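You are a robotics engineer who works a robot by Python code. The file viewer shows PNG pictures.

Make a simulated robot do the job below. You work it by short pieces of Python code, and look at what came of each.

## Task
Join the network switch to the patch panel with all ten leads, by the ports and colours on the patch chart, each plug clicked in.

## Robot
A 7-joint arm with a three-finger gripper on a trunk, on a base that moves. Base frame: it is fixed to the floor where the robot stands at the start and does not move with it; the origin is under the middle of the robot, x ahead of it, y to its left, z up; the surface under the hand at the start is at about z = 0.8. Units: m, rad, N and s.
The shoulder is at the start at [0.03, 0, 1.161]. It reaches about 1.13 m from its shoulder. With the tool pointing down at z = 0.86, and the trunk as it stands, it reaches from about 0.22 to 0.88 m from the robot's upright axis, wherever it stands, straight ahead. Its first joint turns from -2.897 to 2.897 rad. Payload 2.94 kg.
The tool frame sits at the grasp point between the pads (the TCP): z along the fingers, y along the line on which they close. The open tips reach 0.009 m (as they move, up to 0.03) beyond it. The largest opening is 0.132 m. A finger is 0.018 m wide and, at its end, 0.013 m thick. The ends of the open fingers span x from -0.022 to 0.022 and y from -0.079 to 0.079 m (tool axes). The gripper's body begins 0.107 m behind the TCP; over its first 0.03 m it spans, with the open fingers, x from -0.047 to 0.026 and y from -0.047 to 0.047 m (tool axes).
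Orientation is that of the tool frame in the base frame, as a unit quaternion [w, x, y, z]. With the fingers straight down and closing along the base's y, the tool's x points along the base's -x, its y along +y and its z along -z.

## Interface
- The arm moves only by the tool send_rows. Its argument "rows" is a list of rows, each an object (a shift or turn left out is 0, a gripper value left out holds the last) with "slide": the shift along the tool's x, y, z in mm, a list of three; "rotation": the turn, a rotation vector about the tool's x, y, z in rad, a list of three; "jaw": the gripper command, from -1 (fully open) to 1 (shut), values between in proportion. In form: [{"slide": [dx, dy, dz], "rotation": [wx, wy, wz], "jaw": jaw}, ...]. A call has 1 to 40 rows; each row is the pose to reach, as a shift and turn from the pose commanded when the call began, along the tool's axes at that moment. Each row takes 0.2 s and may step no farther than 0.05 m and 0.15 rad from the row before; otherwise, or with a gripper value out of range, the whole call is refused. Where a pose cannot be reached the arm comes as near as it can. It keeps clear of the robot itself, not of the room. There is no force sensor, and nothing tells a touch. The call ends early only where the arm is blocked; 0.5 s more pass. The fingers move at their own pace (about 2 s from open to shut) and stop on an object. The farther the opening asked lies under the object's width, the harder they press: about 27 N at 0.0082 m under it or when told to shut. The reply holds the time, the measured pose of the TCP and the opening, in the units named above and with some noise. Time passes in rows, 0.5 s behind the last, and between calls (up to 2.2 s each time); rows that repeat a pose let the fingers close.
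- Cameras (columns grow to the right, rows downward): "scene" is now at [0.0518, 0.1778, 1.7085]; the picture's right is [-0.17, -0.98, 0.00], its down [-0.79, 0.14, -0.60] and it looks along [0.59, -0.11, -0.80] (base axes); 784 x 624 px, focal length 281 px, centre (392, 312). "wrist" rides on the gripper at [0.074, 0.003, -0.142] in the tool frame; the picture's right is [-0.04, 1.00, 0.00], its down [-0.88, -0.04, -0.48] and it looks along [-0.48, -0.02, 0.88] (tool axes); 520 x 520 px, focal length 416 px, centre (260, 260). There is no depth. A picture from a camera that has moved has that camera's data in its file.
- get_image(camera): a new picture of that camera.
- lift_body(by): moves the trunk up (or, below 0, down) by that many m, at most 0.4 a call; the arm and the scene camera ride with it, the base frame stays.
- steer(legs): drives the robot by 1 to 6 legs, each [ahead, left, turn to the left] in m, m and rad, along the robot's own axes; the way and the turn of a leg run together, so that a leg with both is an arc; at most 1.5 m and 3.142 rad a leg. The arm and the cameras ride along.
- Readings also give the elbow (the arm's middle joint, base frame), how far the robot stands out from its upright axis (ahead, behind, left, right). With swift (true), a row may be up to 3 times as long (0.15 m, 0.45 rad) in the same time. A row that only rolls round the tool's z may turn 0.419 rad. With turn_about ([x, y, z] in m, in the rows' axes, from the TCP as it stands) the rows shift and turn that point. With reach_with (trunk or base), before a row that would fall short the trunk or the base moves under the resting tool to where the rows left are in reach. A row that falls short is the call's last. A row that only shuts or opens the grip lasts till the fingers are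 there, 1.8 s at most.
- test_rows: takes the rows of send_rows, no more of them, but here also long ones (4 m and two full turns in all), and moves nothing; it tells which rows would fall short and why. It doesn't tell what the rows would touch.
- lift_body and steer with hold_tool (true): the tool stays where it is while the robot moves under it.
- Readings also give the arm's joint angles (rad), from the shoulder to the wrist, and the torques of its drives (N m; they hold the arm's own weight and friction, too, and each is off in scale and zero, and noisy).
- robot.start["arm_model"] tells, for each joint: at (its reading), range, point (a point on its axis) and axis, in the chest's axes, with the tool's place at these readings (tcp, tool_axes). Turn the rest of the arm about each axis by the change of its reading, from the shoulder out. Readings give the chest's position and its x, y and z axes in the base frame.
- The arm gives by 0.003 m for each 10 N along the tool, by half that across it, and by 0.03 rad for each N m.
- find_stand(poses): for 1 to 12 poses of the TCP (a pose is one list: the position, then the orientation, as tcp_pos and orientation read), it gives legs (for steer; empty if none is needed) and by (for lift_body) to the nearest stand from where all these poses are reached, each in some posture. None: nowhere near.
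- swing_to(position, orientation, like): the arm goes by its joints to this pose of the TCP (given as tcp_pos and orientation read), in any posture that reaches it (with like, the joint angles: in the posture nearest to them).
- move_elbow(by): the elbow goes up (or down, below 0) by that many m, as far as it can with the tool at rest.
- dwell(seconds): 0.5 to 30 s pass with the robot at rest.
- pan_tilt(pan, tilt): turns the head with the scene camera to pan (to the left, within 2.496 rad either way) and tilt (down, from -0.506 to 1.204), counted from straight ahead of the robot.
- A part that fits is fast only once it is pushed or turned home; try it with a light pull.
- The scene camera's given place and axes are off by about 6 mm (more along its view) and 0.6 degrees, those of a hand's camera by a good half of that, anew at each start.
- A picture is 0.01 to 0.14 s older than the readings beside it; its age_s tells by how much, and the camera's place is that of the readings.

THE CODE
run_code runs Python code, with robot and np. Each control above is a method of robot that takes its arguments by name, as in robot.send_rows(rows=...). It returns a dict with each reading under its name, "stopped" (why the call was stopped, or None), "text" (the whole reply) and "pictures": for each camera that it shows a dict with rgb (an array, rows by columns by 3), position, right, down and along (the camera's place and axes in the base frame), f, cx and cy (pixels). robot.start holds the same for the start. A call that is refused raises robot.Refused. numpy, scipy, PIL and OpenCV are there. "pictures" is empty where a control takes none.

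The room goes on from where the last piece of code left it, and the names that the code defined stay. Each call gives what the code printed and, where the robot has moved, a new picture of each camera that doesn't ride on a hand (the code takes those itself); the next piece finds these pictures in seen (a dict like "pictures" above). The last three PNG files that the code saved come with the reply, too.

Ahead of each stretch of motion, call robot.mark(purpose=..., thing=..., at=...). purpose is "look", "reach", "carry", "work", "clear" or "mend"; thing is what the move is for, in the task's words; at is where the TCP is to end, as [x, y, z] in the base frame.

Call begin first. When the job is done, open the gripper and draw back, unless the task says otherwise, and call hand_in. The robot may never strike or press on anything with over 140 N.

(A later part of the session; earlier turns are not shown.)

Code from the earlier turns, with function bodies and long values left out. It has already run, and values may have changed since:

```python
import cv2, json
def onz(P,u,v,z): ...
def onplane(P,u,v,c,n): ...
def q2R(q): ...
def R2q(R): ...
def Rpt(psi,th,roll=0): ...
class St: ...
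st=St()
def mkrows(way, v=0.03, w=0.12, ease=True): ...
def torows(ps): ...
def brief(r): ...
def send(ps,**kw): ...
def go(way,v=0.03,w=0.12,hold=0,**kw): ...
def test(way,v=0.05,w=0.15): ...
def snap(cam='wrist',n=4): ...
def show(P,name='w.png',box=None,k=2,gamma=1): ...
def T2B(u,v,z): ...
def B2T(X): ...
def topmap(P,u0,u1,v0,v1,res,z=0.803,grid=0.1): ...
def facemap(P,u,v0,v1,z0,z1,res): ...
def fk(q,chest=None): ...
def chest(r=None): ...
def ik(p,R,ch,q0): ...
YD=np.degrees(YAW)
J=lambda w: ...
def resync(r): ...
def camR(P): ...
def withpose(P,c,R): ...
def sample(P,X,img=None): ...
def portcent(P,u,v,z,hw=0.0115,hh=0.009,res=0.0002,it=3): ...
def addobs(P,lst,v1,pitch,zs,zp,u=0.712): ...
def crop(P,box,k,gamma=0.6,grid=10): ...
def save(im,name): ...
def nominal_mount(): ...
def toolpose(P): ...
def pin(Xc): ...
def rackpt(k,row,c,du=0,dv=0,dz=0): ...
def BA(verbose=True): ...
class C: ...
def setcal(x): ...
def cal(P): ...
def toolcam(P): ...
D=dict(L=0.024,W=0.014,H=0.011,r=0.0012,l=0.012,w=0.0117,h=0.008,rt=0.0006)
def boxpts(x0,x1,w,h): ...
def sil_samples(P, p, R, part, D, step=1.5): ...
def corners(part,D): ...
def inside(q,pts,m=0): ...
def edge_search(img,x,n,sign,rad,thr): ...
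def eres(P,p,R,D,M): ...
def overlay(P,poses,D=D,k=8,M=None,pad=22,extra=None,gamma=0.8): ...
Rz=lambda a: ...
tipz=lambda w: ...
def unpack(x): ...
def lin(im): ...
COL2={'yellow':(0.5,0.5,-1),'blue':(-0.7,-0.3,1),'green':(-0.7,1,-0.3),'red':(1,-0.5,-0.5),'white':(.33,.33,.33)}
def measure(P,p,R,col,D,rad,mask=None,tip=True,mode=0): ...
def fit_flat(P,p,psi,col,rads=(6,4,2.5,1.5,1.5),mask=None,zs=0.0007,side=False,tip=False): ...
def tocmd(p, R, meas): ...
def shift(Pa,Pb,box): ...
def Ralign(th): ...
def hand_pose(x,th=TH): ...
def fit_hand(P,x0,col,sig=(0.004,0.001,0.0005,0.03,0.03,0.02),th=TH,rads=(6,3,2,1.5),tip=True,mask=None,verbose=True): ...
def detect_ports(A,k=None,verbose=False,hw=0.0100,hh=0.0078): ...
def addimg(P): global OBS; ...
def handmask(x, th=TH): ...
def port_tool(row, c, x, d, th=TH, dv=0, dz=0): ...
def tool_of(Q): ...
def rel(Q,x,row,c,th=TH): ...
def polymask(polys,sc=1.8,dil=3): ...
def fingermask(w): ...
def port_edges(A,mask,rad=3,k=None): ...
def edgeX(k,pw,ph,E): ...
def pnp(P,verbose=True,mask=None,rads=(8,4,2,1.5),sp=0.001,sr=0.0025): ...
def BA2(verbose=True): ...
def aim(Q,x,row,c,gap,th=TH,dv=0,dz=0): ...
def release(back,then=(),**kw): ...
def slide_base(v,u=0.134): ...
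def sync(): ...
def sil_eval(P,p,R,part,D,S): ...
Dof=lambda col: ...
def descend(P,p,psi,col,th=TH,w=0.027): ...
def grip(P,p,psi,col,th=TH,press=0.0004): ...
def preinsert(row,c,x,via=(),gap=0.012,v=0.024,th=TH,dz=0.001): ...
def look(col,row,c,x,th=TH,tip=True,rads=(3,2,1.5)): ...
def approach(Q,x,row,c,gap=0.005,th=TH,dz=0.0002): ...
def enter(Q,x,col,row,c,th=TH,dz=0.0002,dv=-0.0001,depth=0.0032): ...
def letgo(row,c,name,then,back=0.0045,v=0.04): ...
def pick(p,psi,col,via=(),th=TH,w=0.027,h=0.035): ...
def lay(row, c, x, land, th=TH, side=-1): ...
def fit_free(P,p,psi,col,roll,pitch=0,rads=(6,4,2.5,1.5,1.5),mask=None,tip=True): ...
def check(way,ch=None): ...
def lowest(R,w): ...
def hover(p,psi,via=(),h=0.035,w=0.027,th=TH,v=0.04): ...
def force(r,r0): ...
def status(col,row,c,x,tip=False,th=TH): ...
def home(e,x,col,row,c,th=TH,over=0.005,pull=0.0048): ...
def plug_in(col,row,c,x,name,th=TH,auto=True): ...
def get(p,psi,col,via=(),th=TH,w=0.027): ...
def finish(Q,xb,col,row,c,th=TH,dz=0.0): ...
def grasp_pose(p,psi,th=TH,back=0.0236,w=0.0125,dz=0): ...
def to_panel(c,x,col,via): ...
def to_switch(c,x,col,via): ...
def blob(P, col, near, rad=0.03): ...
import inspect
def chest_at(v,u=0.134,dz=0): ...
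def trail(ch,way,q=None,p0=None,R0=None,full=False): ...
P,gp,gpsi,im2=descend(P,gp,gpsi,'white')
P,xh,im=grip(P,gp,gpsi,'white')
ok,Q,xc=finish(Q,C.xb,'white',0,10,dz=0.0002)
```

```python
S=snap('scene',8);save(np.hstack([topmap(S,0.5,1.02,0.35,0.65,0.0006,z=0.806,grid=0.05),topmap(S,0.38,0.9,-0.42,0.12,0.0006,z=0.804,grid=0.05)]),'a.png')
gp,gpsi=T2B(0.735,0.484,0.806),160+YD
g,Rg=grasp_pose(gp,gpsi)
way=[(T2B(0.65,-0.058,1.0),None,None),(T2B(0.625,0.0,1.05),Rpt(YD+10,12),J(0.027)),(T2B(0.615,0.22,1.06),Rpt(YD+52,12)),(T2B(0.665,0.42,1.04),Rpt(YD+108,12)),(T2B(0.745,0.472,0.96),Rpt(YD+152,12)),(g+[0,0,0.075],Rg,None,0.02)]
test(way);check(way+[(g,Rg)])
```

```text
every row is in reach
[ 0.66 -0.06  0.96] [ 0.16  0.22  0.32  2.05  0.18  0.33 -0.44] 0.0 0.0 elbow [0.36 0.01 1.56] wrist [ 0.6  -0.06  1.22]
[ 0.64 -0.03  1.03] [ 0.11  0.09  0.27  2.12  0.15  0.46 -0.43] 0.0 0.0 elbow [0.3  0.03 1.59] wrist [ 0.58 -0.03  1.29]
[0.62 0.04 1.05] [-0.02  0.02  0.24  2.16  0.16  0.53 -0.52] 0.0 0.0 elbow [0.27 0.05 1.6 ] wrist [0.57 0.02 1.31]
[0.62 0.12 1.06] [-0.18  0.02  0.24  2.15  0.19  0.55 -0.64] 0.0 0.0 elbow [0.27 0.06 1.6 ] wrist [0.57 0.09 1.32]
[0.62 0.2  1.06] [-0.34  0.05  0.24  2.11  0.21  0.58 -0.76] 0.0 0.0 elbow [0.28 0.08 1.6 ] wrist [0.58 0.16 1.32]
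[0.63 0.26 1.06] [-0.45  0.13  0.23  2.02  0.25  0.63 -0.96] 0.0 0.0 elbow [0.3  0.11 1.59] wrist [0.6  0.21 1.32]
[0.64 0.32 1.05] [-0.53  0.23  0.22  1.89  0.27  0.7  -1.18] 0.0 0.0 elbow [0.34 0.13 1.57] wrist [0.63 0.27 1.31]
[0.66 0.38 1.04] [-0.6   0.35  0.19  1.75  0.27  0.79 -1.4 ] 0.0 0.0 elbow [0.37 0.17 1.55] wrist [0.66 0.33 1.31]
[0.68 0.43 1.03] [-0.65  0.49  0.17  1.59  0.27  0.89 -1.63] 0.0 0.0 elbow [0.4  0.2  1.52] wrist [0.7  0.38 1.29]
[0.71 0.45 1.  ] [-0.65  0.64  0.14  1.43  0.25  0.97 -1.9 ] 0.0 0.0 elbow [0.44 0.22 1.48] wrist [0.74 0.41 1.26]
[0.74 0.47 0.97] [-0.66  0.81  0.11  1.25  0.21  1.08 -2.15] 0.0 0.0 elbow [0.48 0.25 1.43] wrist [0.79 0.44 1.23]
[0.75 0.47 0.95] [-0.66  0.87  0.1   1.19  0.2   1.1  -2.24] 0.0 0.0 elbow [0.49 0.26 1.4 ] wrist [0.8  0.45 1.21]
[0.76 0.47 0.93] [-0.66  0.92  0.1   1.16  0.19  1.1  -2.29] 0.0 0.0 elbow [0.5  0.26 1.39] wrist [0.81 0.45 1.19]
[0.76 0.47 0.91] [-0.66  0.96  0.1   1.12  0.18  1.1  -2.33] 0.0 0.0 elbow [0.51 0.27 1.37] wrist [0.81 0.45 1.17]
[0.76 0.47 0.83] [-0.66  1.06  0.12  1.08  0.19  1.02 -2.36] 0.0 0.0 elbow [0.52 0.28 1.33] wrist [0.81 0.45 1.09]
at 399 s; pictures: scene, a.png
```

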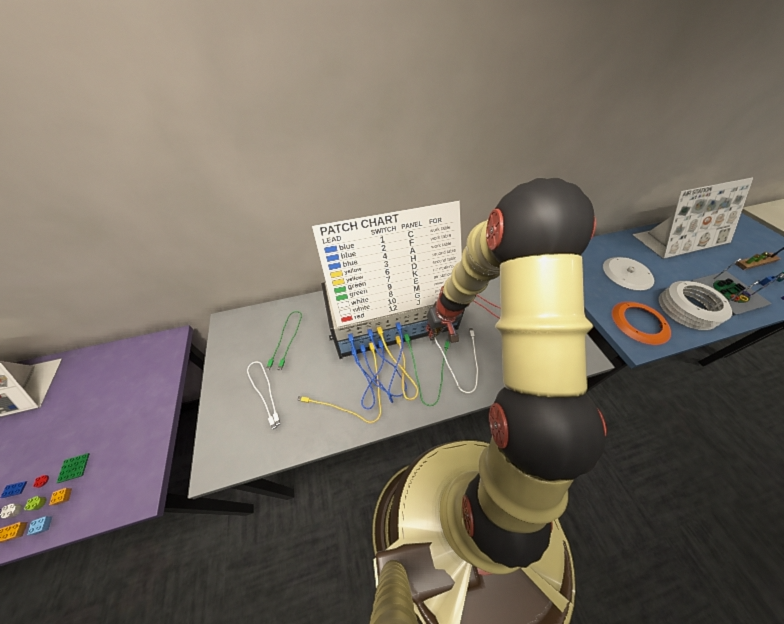

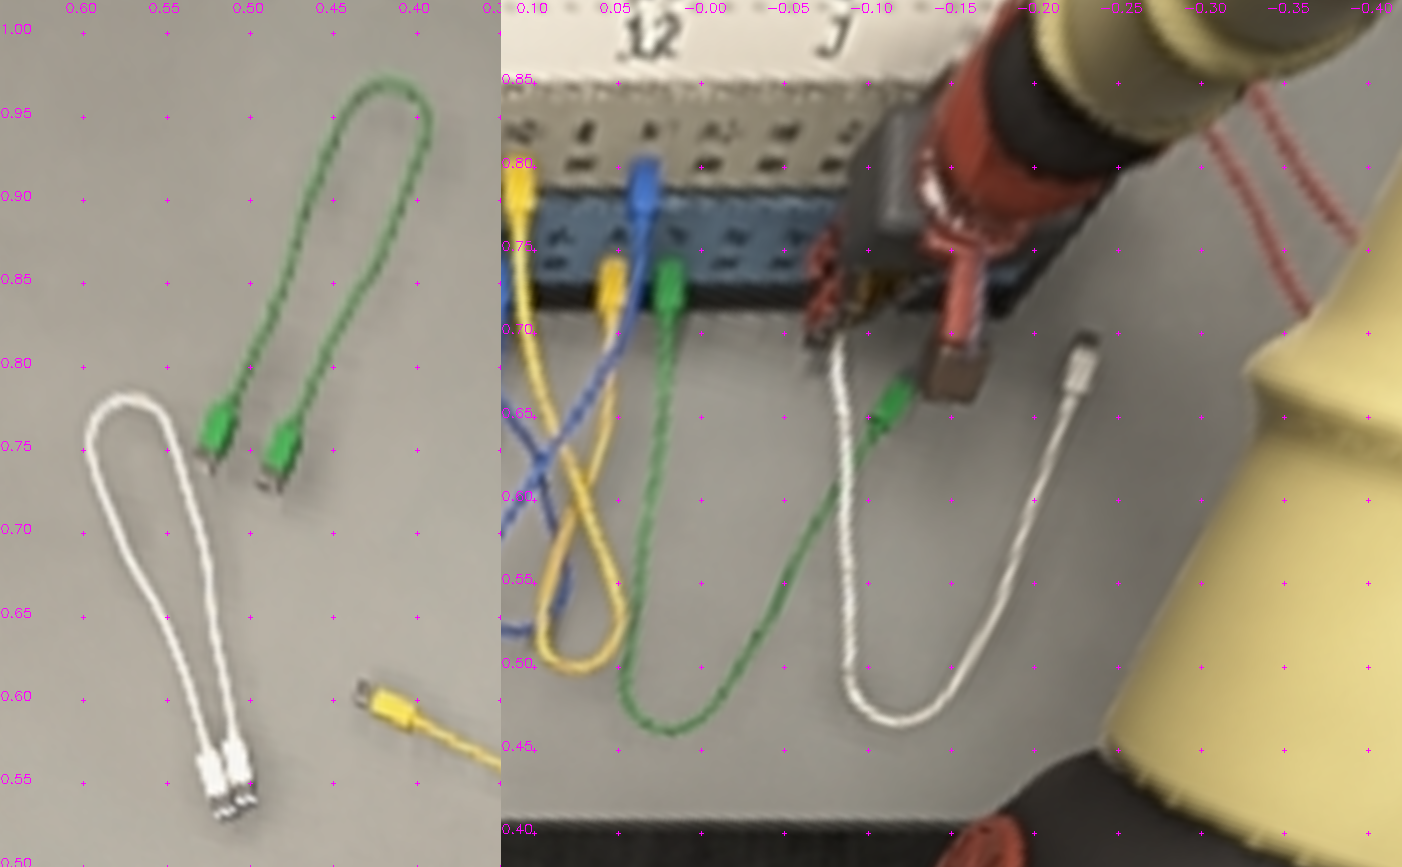

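```python
r=letgo(0,10,'white plug in switch port 10',[way[0]],back=0.0032)
robot.mark(purpose='reach',thing='green lead',at=g.tolist())
r=go(way[1:],v=0.042,w=0.145);sync();print(B2T(r['elbow']),r['joint angles'])
W=snap();gp,gpsi=blob(W,'green',T2B(0.748,0.48,0.806));print(B2T(gp),gpsi-YD)
gp,gpsi,im=fit_flat(cal(W),T2B(0.738,0.484,0.806),160+YD,'green',rads=(8,5,3,2,1.5),zs=0.0003,tip=True)
save(np.hstack([im,cv2.resize(W['rgb'],(640,640))]),'a.png')
```

```text
t 400.9 tcp [0.682, 0.0054, 0.8851] err mm [-1.7 -0.5 -1.2] rot [-0.     0.002 -0.007] grip 0.0198 stop None
t 402.4 tcp [0.6515, 0.0051, 1.0] err mm [-1.  -2.1  0. ] rot [ 0.002 -0.004 -0.005] grip 0.0198 stop None
t 407.5 tcp [0.7128, 0.5522, 0.9042] err mm [ 1.3  4.5 -2.7] rot [-0.005  0.003  0.006] grip 0.0269 stop None
[0.49872178 0.26774853 1.3729    ] [-0.656, 0.935, 0.147, 1.091, 0.18, 1.105, -2.339]
[0.74232903 0.48556322 0.806     ] 157.99926354543948
flat fit T [0.74   0.4864 0.8059] psiT 158.4 rms 0.47 n 135
at 407 s; pictures: scene, a.png
```

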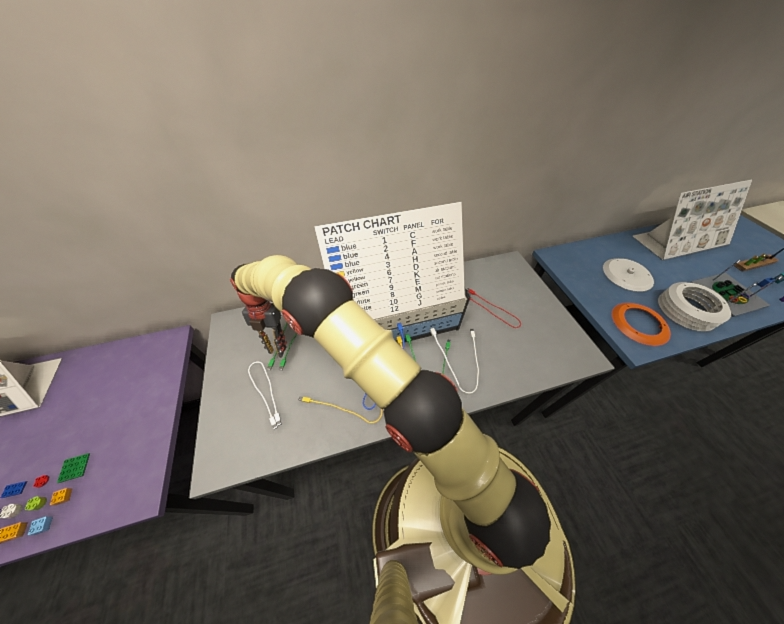

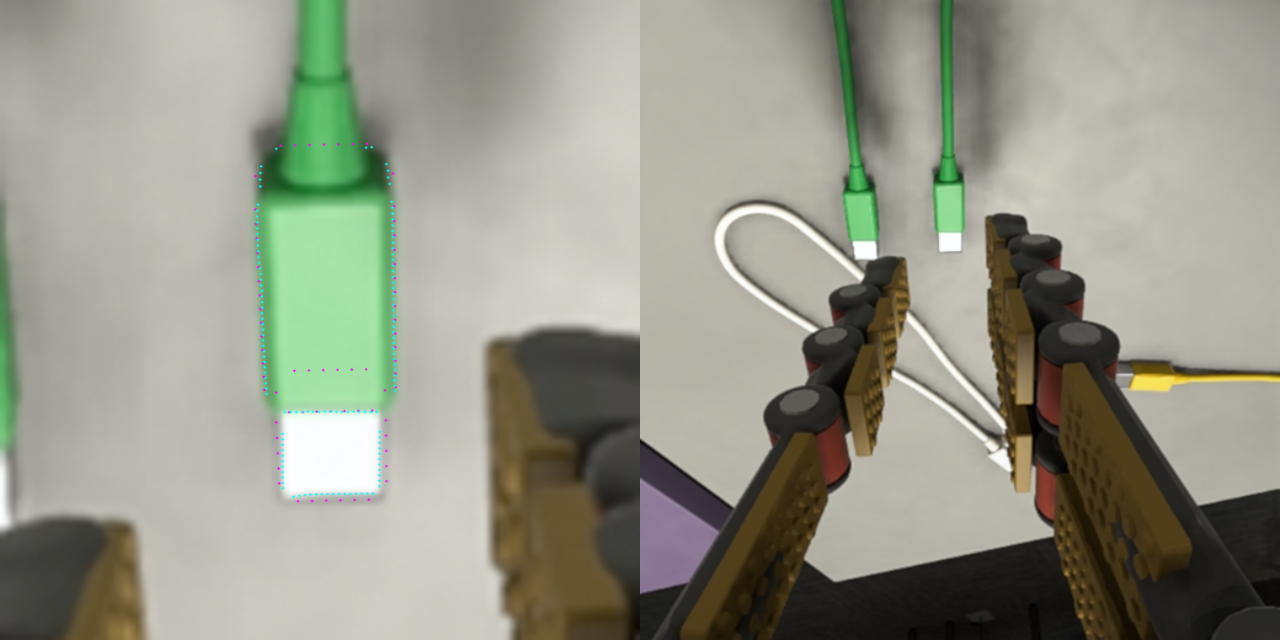

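```python
xh=get(gp,gpsi,'green');print(xh)
```

```text
t 409.3 tcp [0.7161, 0.5481, 0.8692] err mm [ 0.1 -1.7  2.3] rot [ 0.005  0.002 -0.004] grip 0.0269 stop None
flat fit T [0.7404 0.4866 0.8059] psiT 157.0 rms 0.5 n 137
free fit T [0.7404 0.4862 0.8056] psiT,pitch,roll [158.1   3.5   0. ] rms 0.45 n 147
t 410.3 tcp [0.7163, 0.5496, 0.8341] err mm [-0.4  0.3 -0.9] rot [-0.004 -0.002  0.   ] grip 0.0269 stop None
flat fit T [0.7413 0.4872 0.8058] psiT 157.3 rms 0.45 n 153
to go (fwd,left,up) mm [-0.3 -0.4 -3.1] t6 0.26 0.51
t 411.9 tcp [0.7168, 0.5492, 0.833] err mm [-0.4 -0.3  1.3] rot [-0.003  0.    -0.003] grip 0.0137 stop None
h by readings -26.51 contact -26.53 t6 0.09 t4 -11.42 -12.53
hand fit mm [ 29.65   0.35 -26.54] yaw,pitch,roll deg [0.4 0.4 0.1] rms 0.37 n 111
[ 0.02965451  0.0003462  -0.02653736  0.00665095  0.00617949  0.00180836]
at 412 s; pictures: scene, b.png
```

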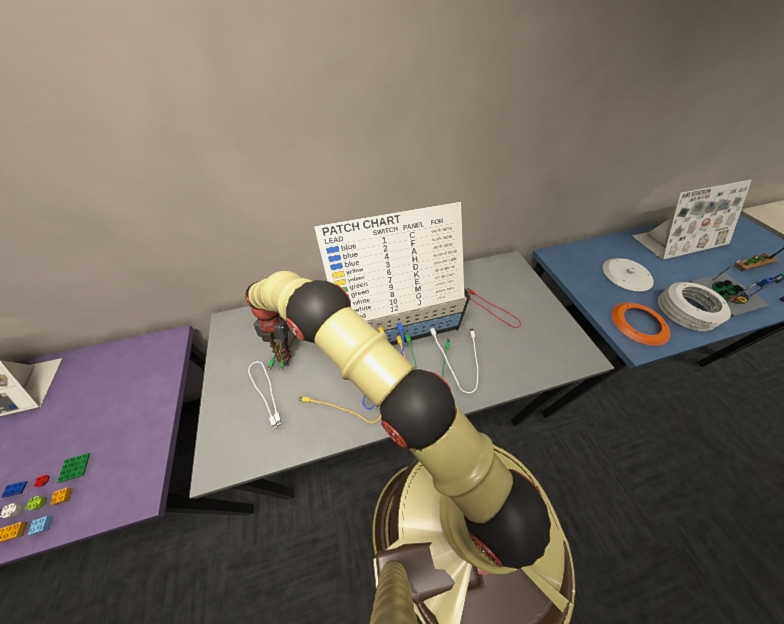

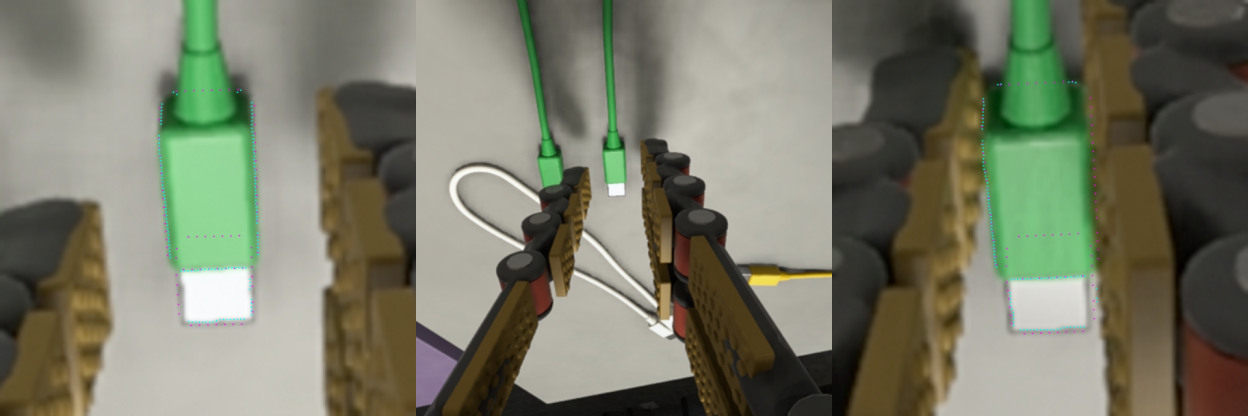

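```python
R0=port_tool(0,9,xh,0.03)[1]
way=[(st.p+[0,0,0.025],None,None,0.012),(T2B(0.775,0.472,0.98),Rpt(YD+145,12)),(T2B(0.785,0.462,1.14),Rpt(YD+112,12)),(T2B(0.765,0.455,1.26),Rpt(YD+72,12),None,0.022),(T2B(0.70,0.43,1.34),Rpt(YD+30,12),None,0.022),(T2B(0.66,0.33,1.355),Rpt(YD+3,12),None,0.024),(T2B(0.66,0.0,1.355),R0,None,0.028),(T2B(0.665,-0.22,1.31),R0,None,0.022),(T2B(0.668,-0.30,1.275),R0,None,0.013)]
t=robot.test_rows(rows=torows(mkrows(way,0.1,0.3)[::2]))['text'];print(t)
if 'every row is in reach' in t:
    robot.mark(purpose='carry',thing='green lead',at=port_tool(0,9,xh,0.02)[0].tolist())
    r=go(way,v=0.03,w=0.12);sync()
    S=snap('scene',1);show(S,'a.png',(380,220,620,440),4)
```

```text
every row is in reach
t 421.1 tcp [0.6509, 0.0653, 1.3539] err mm [-5.8 -0.3 -1. ] rot [-0.004  0.001  0.003] grip 0.0137 stop None
t 425.7 tcp [0.69, -0.2324, 1.275] err mm [-4.6 -0.6  0. ] rot [-0.004  0.001  0.003] grip 0.0137 stop None
at 426 s; pictures: scene, a.png
```

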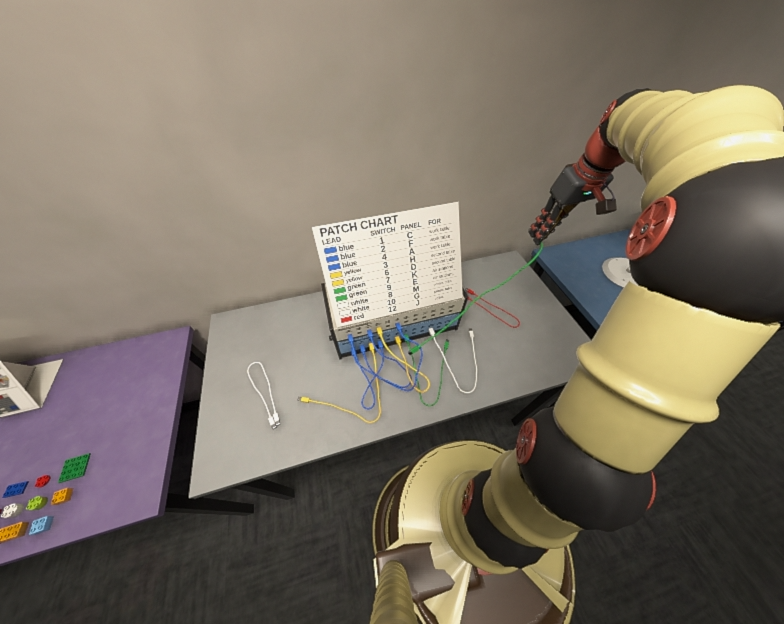

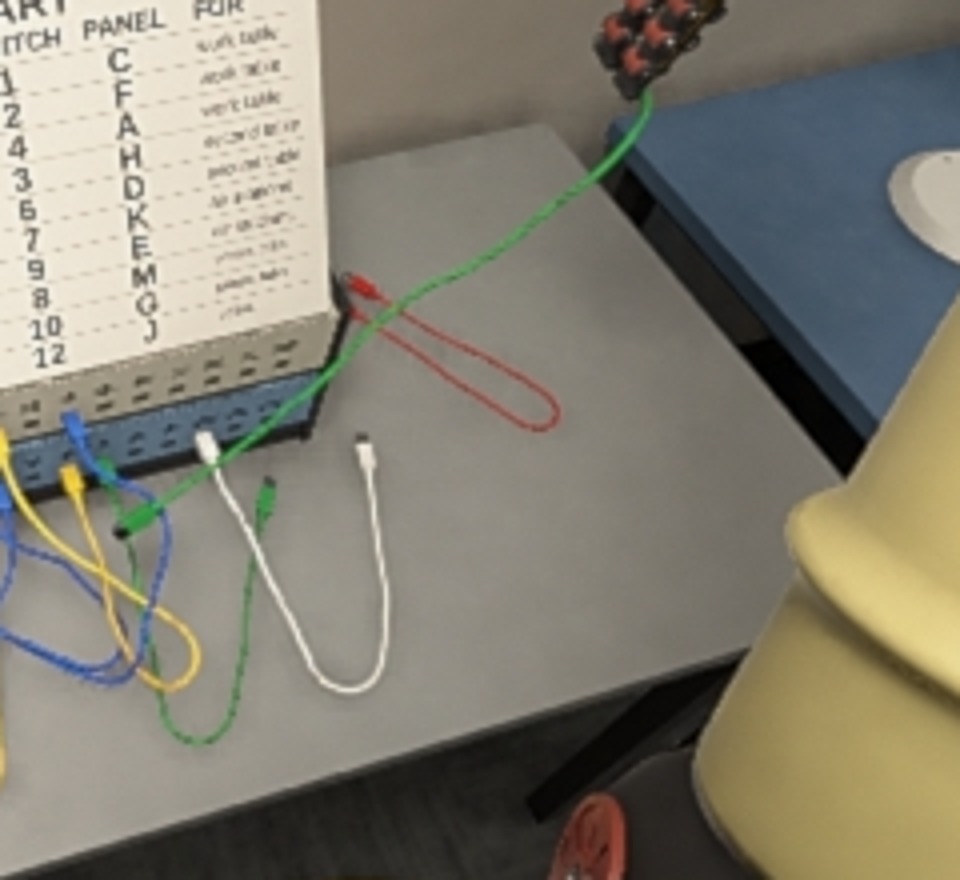

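```python
S=snap('scene',8);show(S,'a.png',(345,305,465,415),8);W=snap();save(W['rgb'],'b.png');print(st.r['joint torques'])
```

```text
[0.85, -22.68, -20.27, -16.0, 0.35, -0.56, -0.02]
at 426 s; pictures: a.png, b.png
```

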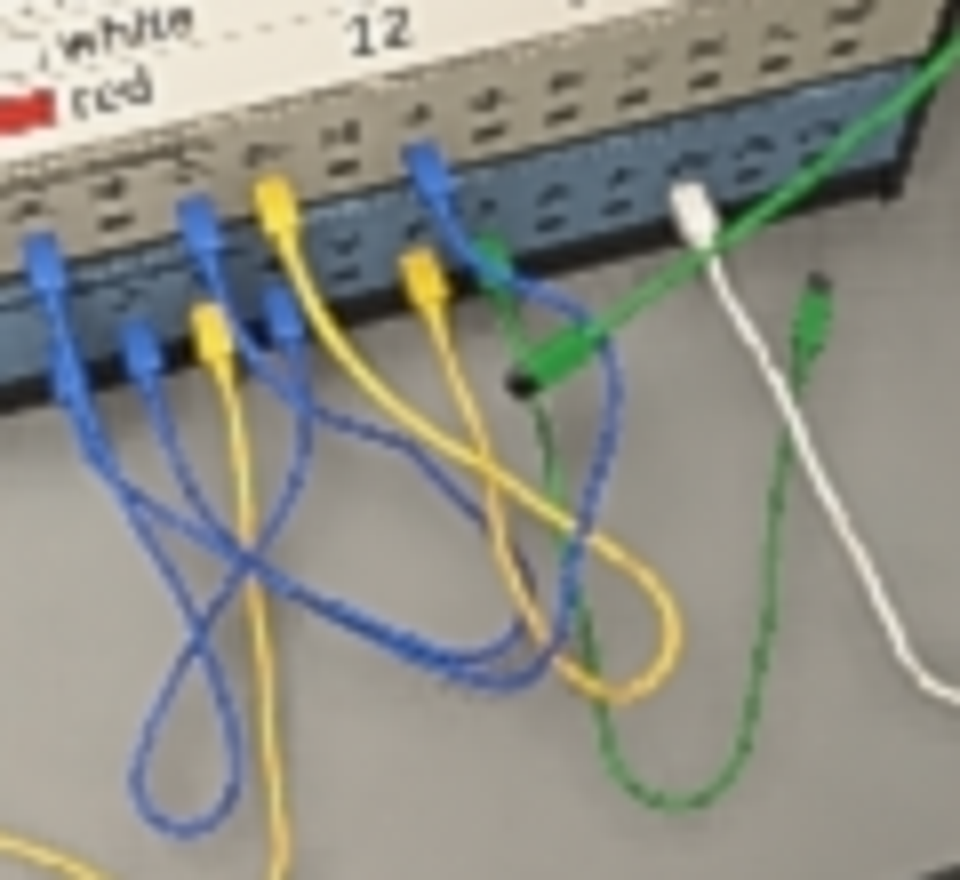

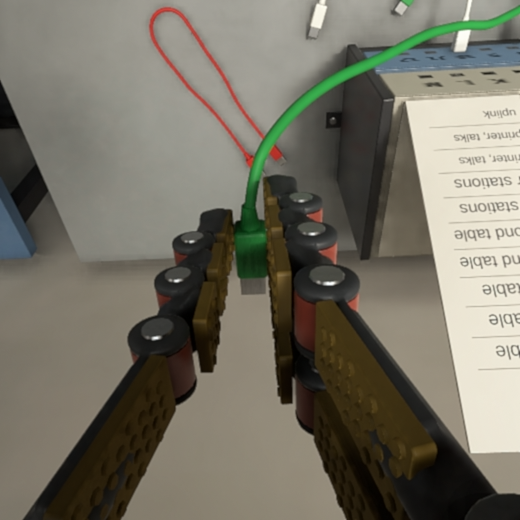

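```python
robot.mark(purpose='mend',thing='green lead',at=T2B(0.625,0.07,1.46).tolist())
way=[(T2B(0.65,-0.15,1.335),R0,None,0.02),(T2B(0.635,0.03,1.375),R0,None,0.02),(T2B(0.625,0.08,1.40),R0,None,0.014),(T2B(0.62,0.07,1.46),R0,None,0.014)]
test(way)
r=go(way,v=0.02);sync()
S=snap('scene',2);show(S,'a.png',(330,240,500,420),5.5)
```

```text
every row is in reach
t 432.2 tcp [0.6099, 0.1321, 1.4588] err mm [-0.   0.6 -1.2] rot [ 0.    -0.003  0.001] grip 0.0137 stop None
at 432 s; pictures: scene, a.png
```

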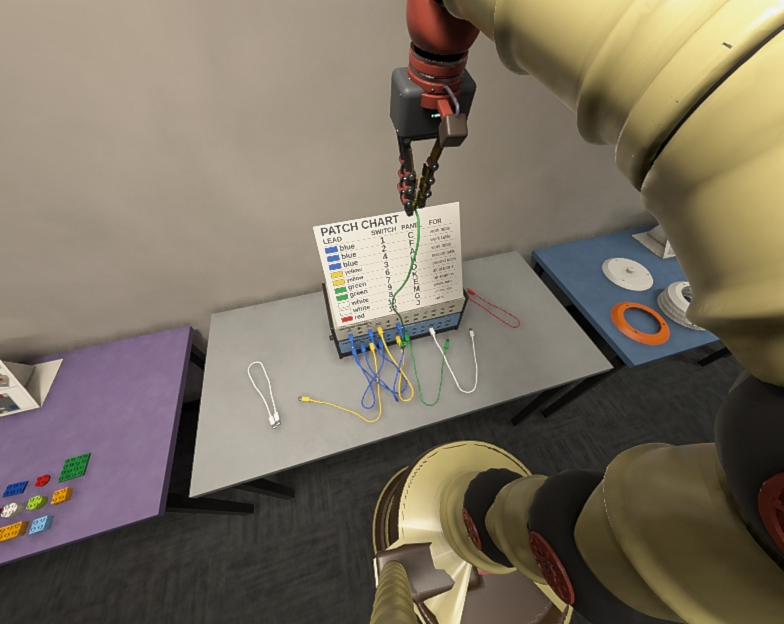

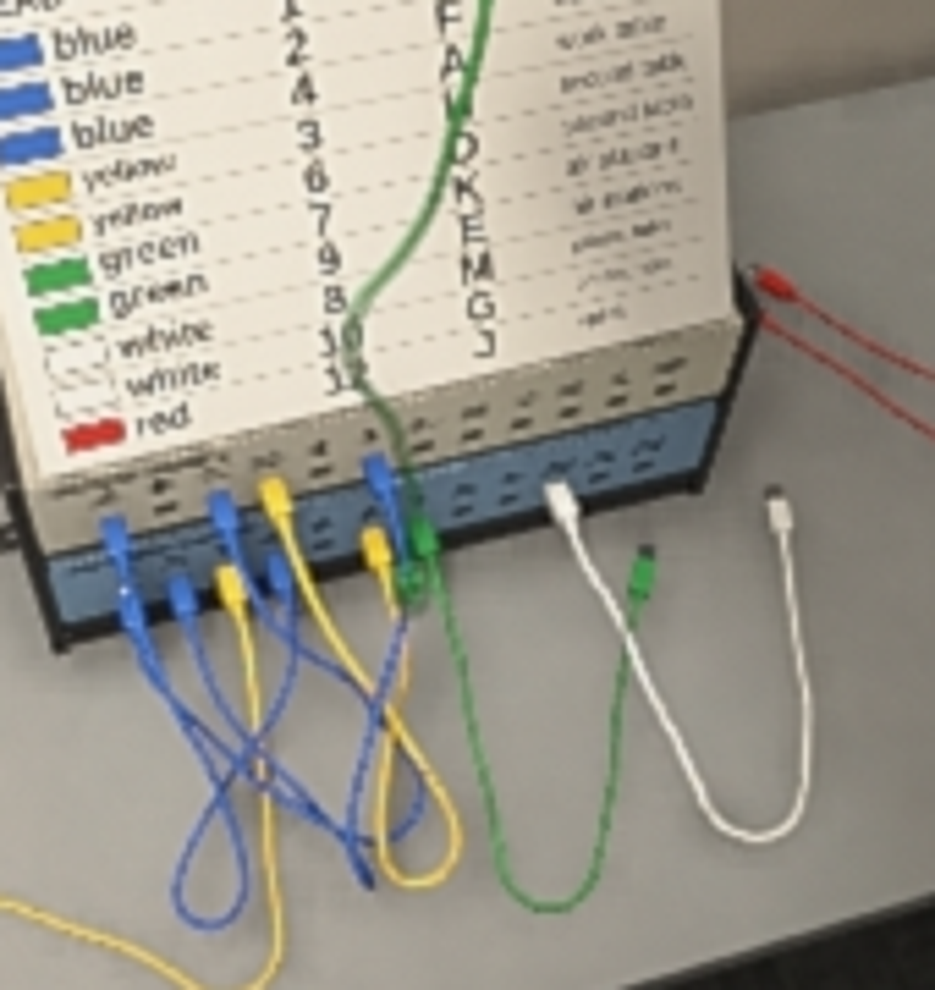

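```python
print(B2T(onz(S,405,348,1.03)))
robot.mark(purpose='carry',thing='green lead',at=port_tool(0,9,xh,0.02)[0].tolist())
way=[(T2B(0.625,0.03,1.46),R0,None,0.014),(T2B(0.645,-0.14,1.44),R0,None,0.022),(T2B(0.665,-0.27,1.35),R0,None,0.02),(T2B(0.67,-0.30,1.28),R0,None,0.014)]
r=go(way,v=0.022);sync()
S=snap('scene',1);show(S,'a.png',(380,220,620,440),4)
```

```text
[0.5682741  0.08770238 1.03      ]
t 438.5 tcp [0.6962, -0.2322, 1.2802] err mm [-0.4 -0.6  0.2] rot [ 0.001 -0.001 -0.009] grip 0.0137 stop None
at 439 s; pictures: scene, a.png
```

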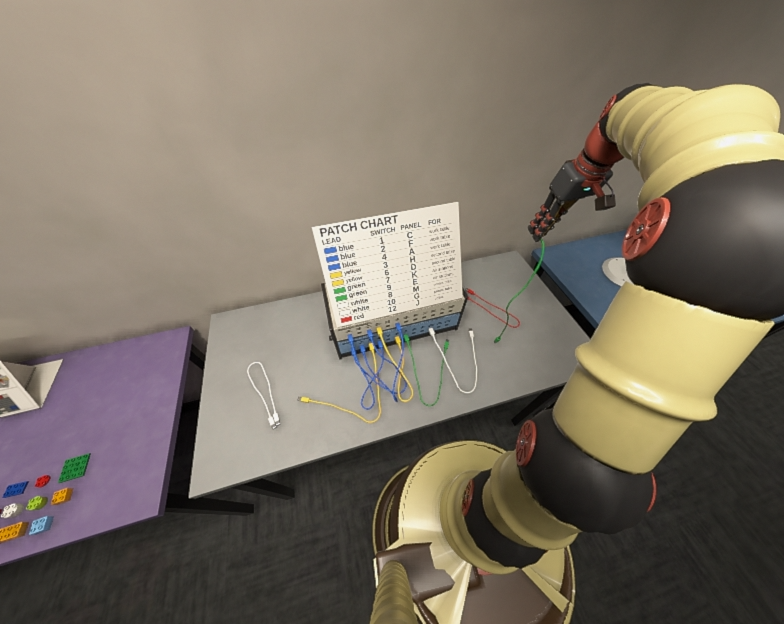

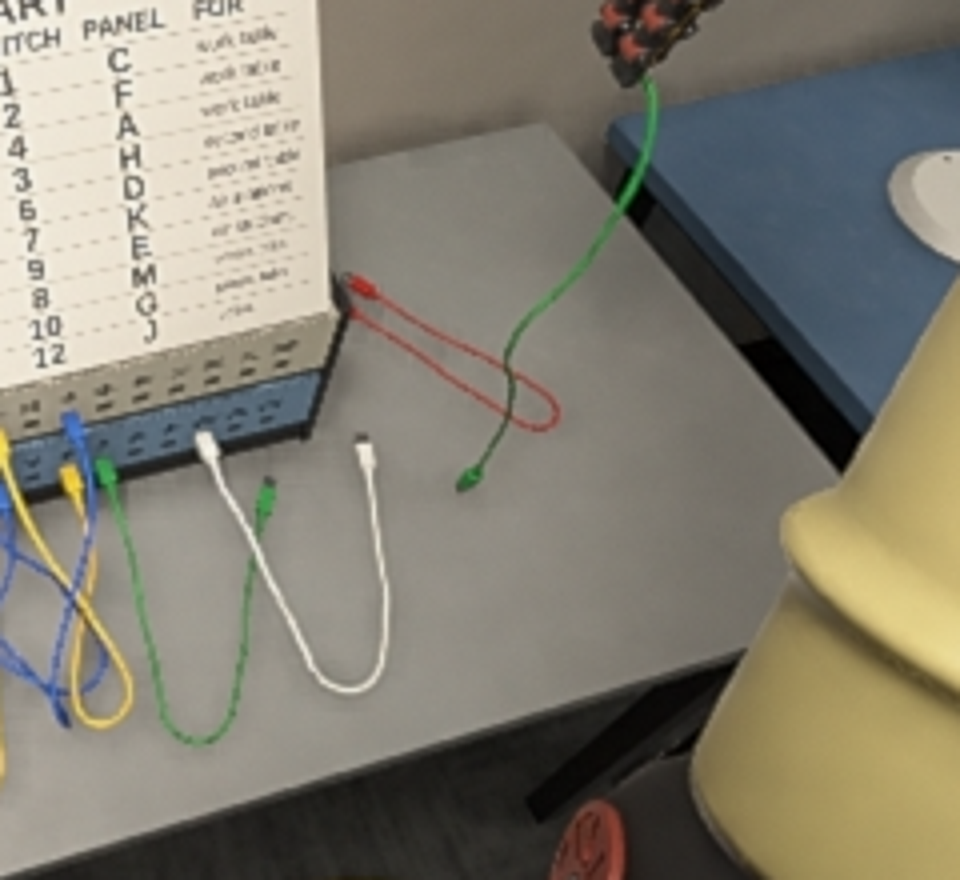

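```python
print(B2T(onz(S,494,342.5,0.85)))
p,R=port_tool(0,9,xh,D['l']+0.022)
way=[(T2B(0.675,-0.32,1.225),R,None,0.014),(T2B(0.665,-0.255,1.125),R,None,0.022),(T2B(0.648,-0.12,1.02),R),(p+[0,0,0.065],R,None,0.02)]
r=go(way,v=0.026);sync()
S=snap('scene');W=snap()
save(np.hstack([cv2.resize(S['rgb'][230:500,320:590],(780,780),interpolation=cv2.INTER_CUBIC),cv2.resize(W['rgb'],(780,780))]),'a.png')
```

```text
[ 0.59687322 -0.26456382  0.85      ]
t 444.0 tcp [0.6458, 0.0374, 0.9502] err mm [-1.   1.6  0.1] rot [0.004 0.001 0.001] grip 0.0137 stop None
at 444 s; pictures: scene, a.png
```

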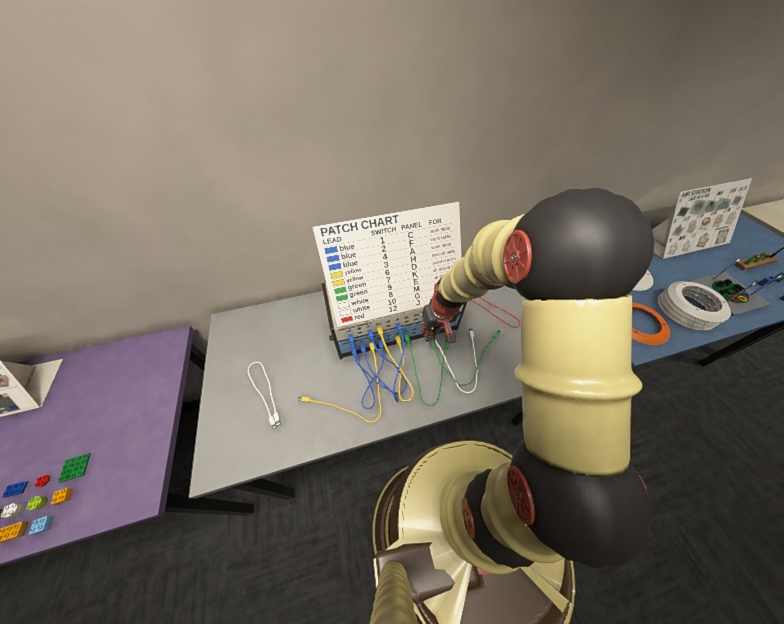

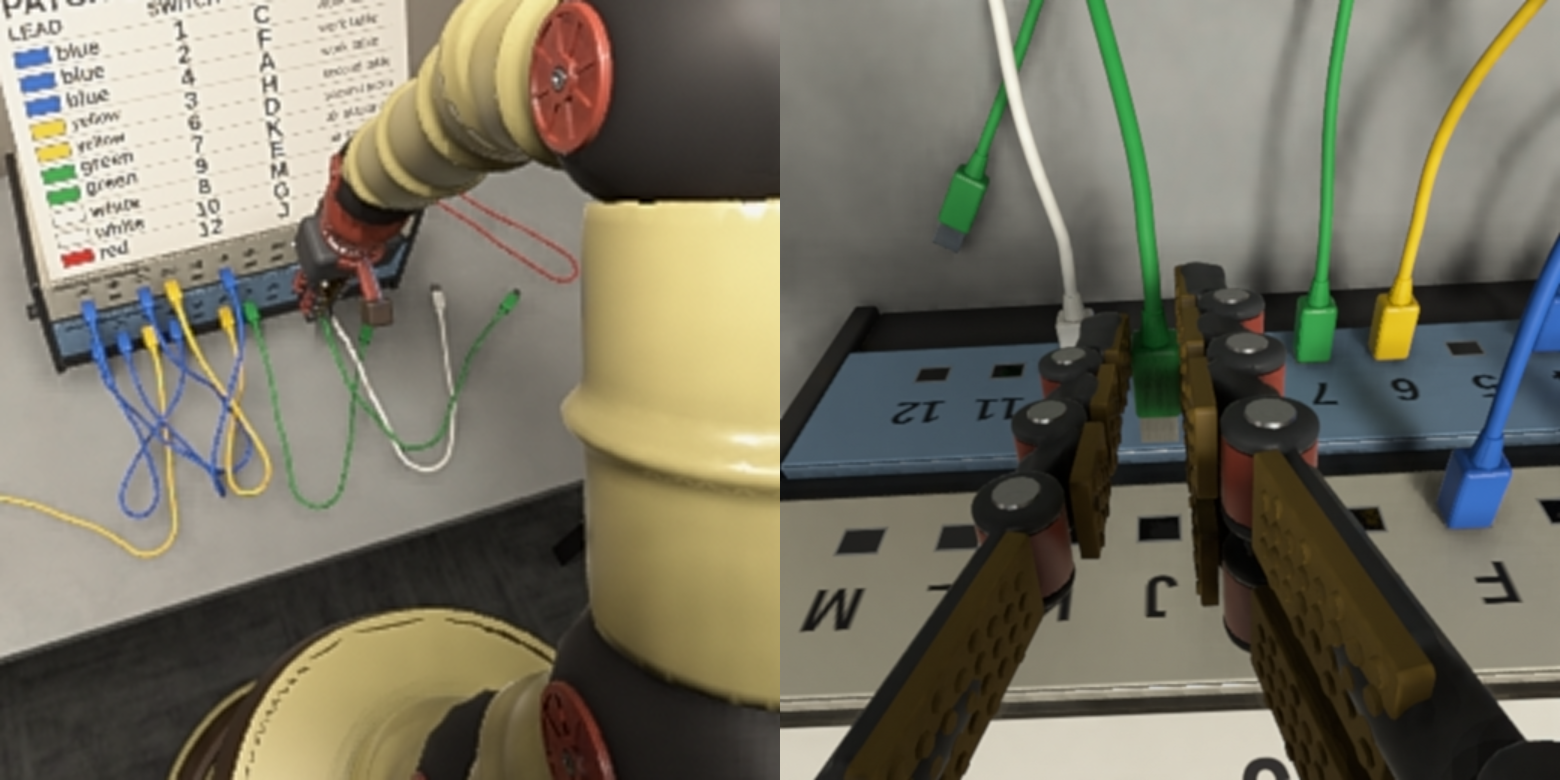

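```python
ok,Q,xc=plug_in('green',0,9,xh,'green plug into switch port 9')
```

```text
pnp [(0, 5), (0, 11), (0, 12), (1, 5), (1, 7), (1, 9), (1, 11), (1, 12)] n 175 / 180 corr [0.9 0.3 0.3 0.1 0.6 0.6] rms 0.25
hand fit mm [ 29.89  -0.02 -26.54] yaw,pitch,roll deg [-0.9 -0.1  0.1] rms 0.42 n 98
tip rel. port (in,left,up) mm [-22.7    1.91  65.75] yaw,pitch,roll [-1.1 -0.3  0.2]
t 445.5 tcp [0.664, 0.0349, 0.8853] err mm [ 0.2 -1.5  0.3] rot [-0.004 -0.003  0.002] grip 0.0137 stop None
pnp [(0, 5), (0, 9), (0, 11), (0, 12), (1, 9), (1, 10), (1, 11)] n 128 / 128 corr [ 0.9  1.1  0.1 -0.3 -0.1 -1.8] rms 0.35
hand fit mm [ 29.89  -0.2  -26.55] yaw,pitch,roll deg [-1.1  0.7  0.2] rms 0.25 n 109
tip rel. port (in,left,up) mm [-4.06 -1.41  0.4 ] yaw,pitch,roll [-0.2  0.6 -0.2]
t 446.8 tcp [0.6704, 0.0376, 0.886] err mm [-0.9 -0.9  1.1] rot [-0.004 -0.001  0.004] grip 0.0137 stop None
tip rel. port (in,left,up) mm [ 1.9  -0.03  0.36] yaw,pitch,roll [-0.8  0.6 -0.1]
   in+up 2.26 unslipped [1.66 0.3  0.47] s 30.14 force N [ 2.7 -0.1 -0.2]
t 448.0 tcp [0.68, 0.0388, 0.8872] err mm [-4.9 -1.   2.3] rot [-0.005  0.008  0.004] grip 0.0137 stop None
tip rel. port (in,left,up) mm [11.24 -0.43  0.56] yaw,pitch,roll [-0.9  1.  -0.1]
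   in+up 11.8 unslipped [11.   -0.03  0.74] s 30.13 force N [13.2  1.9 -3.1]
t 449.0 tcp [0.6795, 0.0388, 0.8867] err mm [ 4.4 -0.   1.8] rot [-0.004 -0.005  0.004] grip 0.0137 stop None
tip rel. port (in,left,up) mm [11.22 -0.42  0.57] yaw,pitch,roll [-0.9  0.1 -0.3]
   in+up 11.79 unslipped [10.95 -0.05  0.58] s 30.16 force N [-7. -0.  6.]
HELD
at 449 s; pictures: scene, a.png
```

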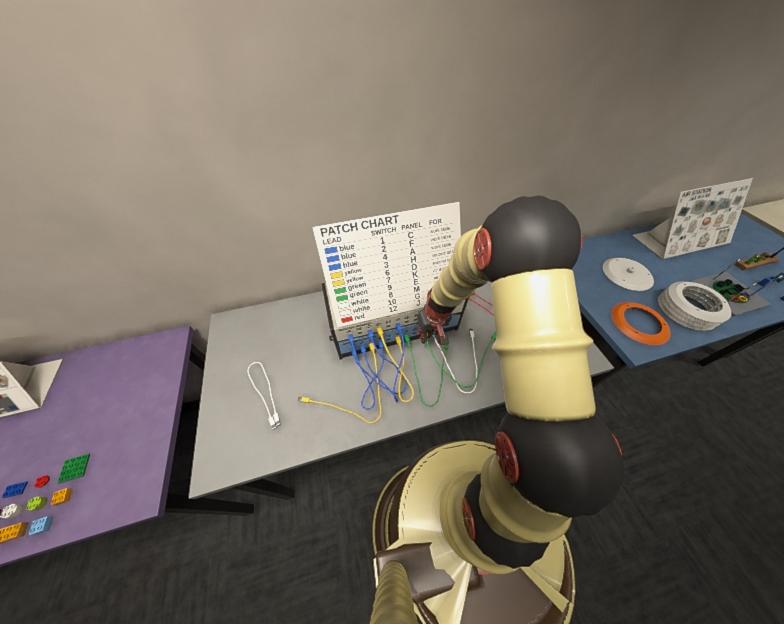

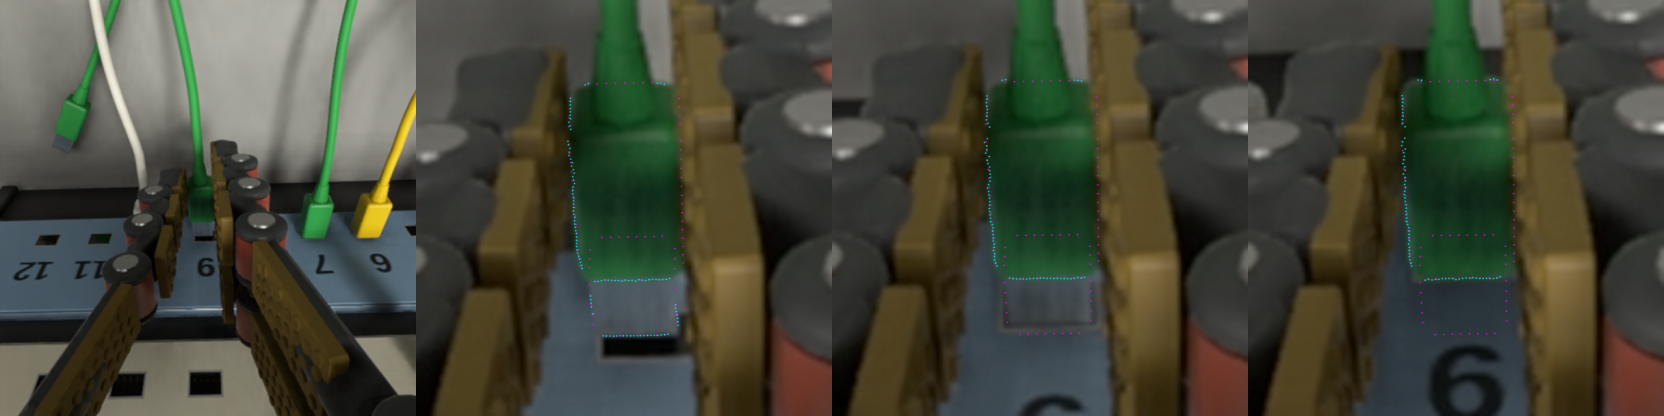

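```python
pa=onz(S,499,331.5,0.806);pb=onz(S,487,346,0.803);d=B2T(pa)-B2T(pb);h0=np.degrees(np.arctan2(d[1],d[0]));print(B2T(pa),h0)
g,Rg=grasp_pose(pa,h0+YD)
r=letgo(0,9,'green plug in switch port 9',[(T2B(0.655,-0.035,0.965),None,None)],back=0.0035)
robot.mark(purpose='reach',thing='green lead',at=g.tolist())
r=go([(T2B(0.64,-0.14,0.97),Rpt(YD+h0*0.4,12),J(0.027)),(g+[0,0,0.08],Rg,None,0.03)],v=0.04,w=0.14);sync()
W=snap();b=blob(W,'green',pa);print(B2T(b[0]),b[1]-YD)
gp,gpsi,im=fit_flat(cal(W),*b,'green',rads=(6,3,2,1.5),zs=0.0003,tip=True)
pf,af,imf=fit_free(cal(W),gp,gpsi,'green',0,rads=(2,1.5))
save(np.hstack([im,cv2.resize(W['rgb'],(640,640))]),'a.png')
```

```text
[ 0.65607873 -0.33096089  0.806     ] -59.17639849735072
t 450.5 tcp [0.6788, 0.037, 0.8859] err mm [ 0.2 -2.2  1. ] rot [-0.004 -0.003  0.004] grip 0.02 stop None
t 451.8 tcp [0.6545, 0.0289, 0.9682] err mm [-0.7 -1.7  3.2] rot [-0.004 -0.005  0.004] grip 0.02 stop None
t 454.9 tcp [0.6692, -0.2396, 0.9122] err mm [0.8 0.6 0.3] rot [0.004 0.003 0.001] grip 0.0264 stop None
[ 0.6503722  -0.31023545  0.806     ] -52.74589303262567
flat fit T [ 0.6522 -0.3123  0.8059] psiT -51.9 rms 0.44 n 142
free fit T [ 0.6524 -0.3122  0.8059] psiT,pitch,roll [-51.7   0.4   0. ] rms 0.26 n 142
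at 455 s; pictures: scene, a.png
```

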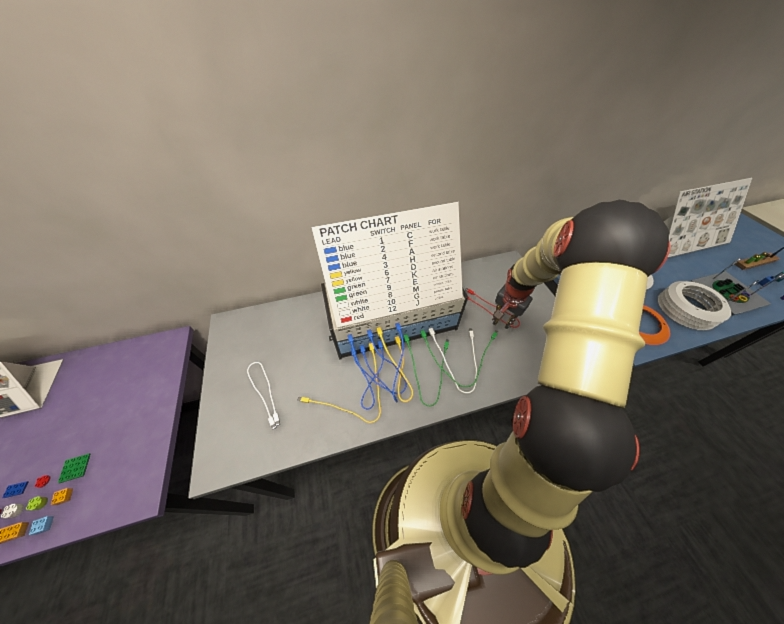

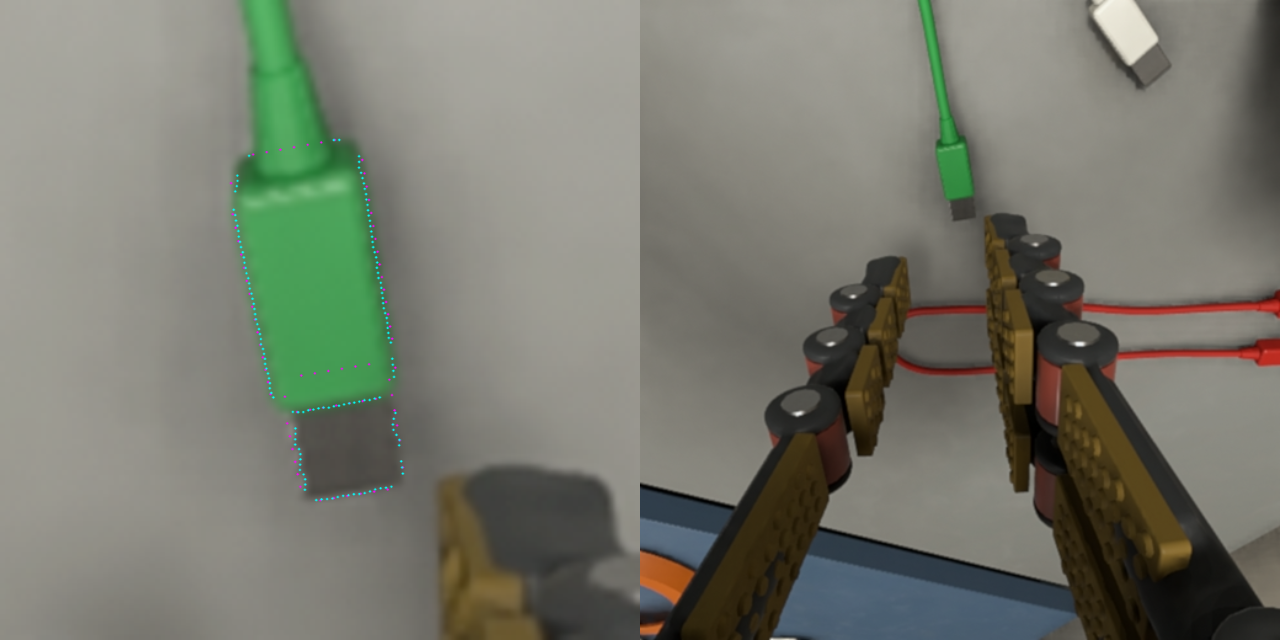

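```python
xh=get(gp,gpsi,'green')
if xh is not None:
    to_panel(5,xh,'green',[(T2B(0.625,-0.265,0.95),Rpt(YD-42,12)),(T2B(0.622,-0.14,1.025),Rpt(YD-20,12)),(T2B(0.632,0.03,1.035),Rpt(YD-3,12))])
    S=snap('scene');W=snap()
    save(np.hstack([cv2.resize(S['rgb'][230:500,290:560],(780,780),interpolation=cv2.INTER_CUBIC),cv2.resize(W['rgb'],(780,780))]),'a.png')
```

```text
t 455.9 tcp [0.6586, -0.2232, 0.865] err mm [-1.2  1.2 -1.9] rot [-0.002 -0.001  0.   ] grip 0.0264 stop None
flat fit T [ 0.6525 -0.3126  0.8059] psiT -52.1 rms 0.32 n 143
free fit T [ 0.6526 -0.3125  0.8059] psiT,pitch,roll [-51.7   1.2   0.7] rms 0.29 n 143
t 457.1 tcp [0.6597, -0.2257, 0.8333] err mm [-0.3 -1.  -1.3] rot [ 0.002 -0.003 -0.004] grip 0.0264 stop None
flat fit T [ 0.6521 -0.3117  0.8058] psiT -52.5 rms 0.36 n 158
to go (fwd,left,up) mm [-0.8  0.8 -1.2] t6 -0.6 -0.59
t 458.7 tcp [0.6611, -0.2239, 0.8322] err mm [ 1.1 -0.3 -1. ] rot [ 0.003  0.003 -0.001] grip 0.014 stop None
h by readings -26.44 contact -26.53 t6 -0.54 t4 -8.78 -8.52
hand fit mm [ 28.76   0.05 -26.55] yaw,pitch,roll deg [-0.6  0.2  0. ] rms 0.28 n 116
t 464.0 tcp [0.64, 0.1594, 1.0038] err mm [ 2.5 -3.8 -1.4] rot [ 0.001  0.003 -0.001] grip 0.014 stop None
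at 464 s; pictures: scene, b.png, a.png
```

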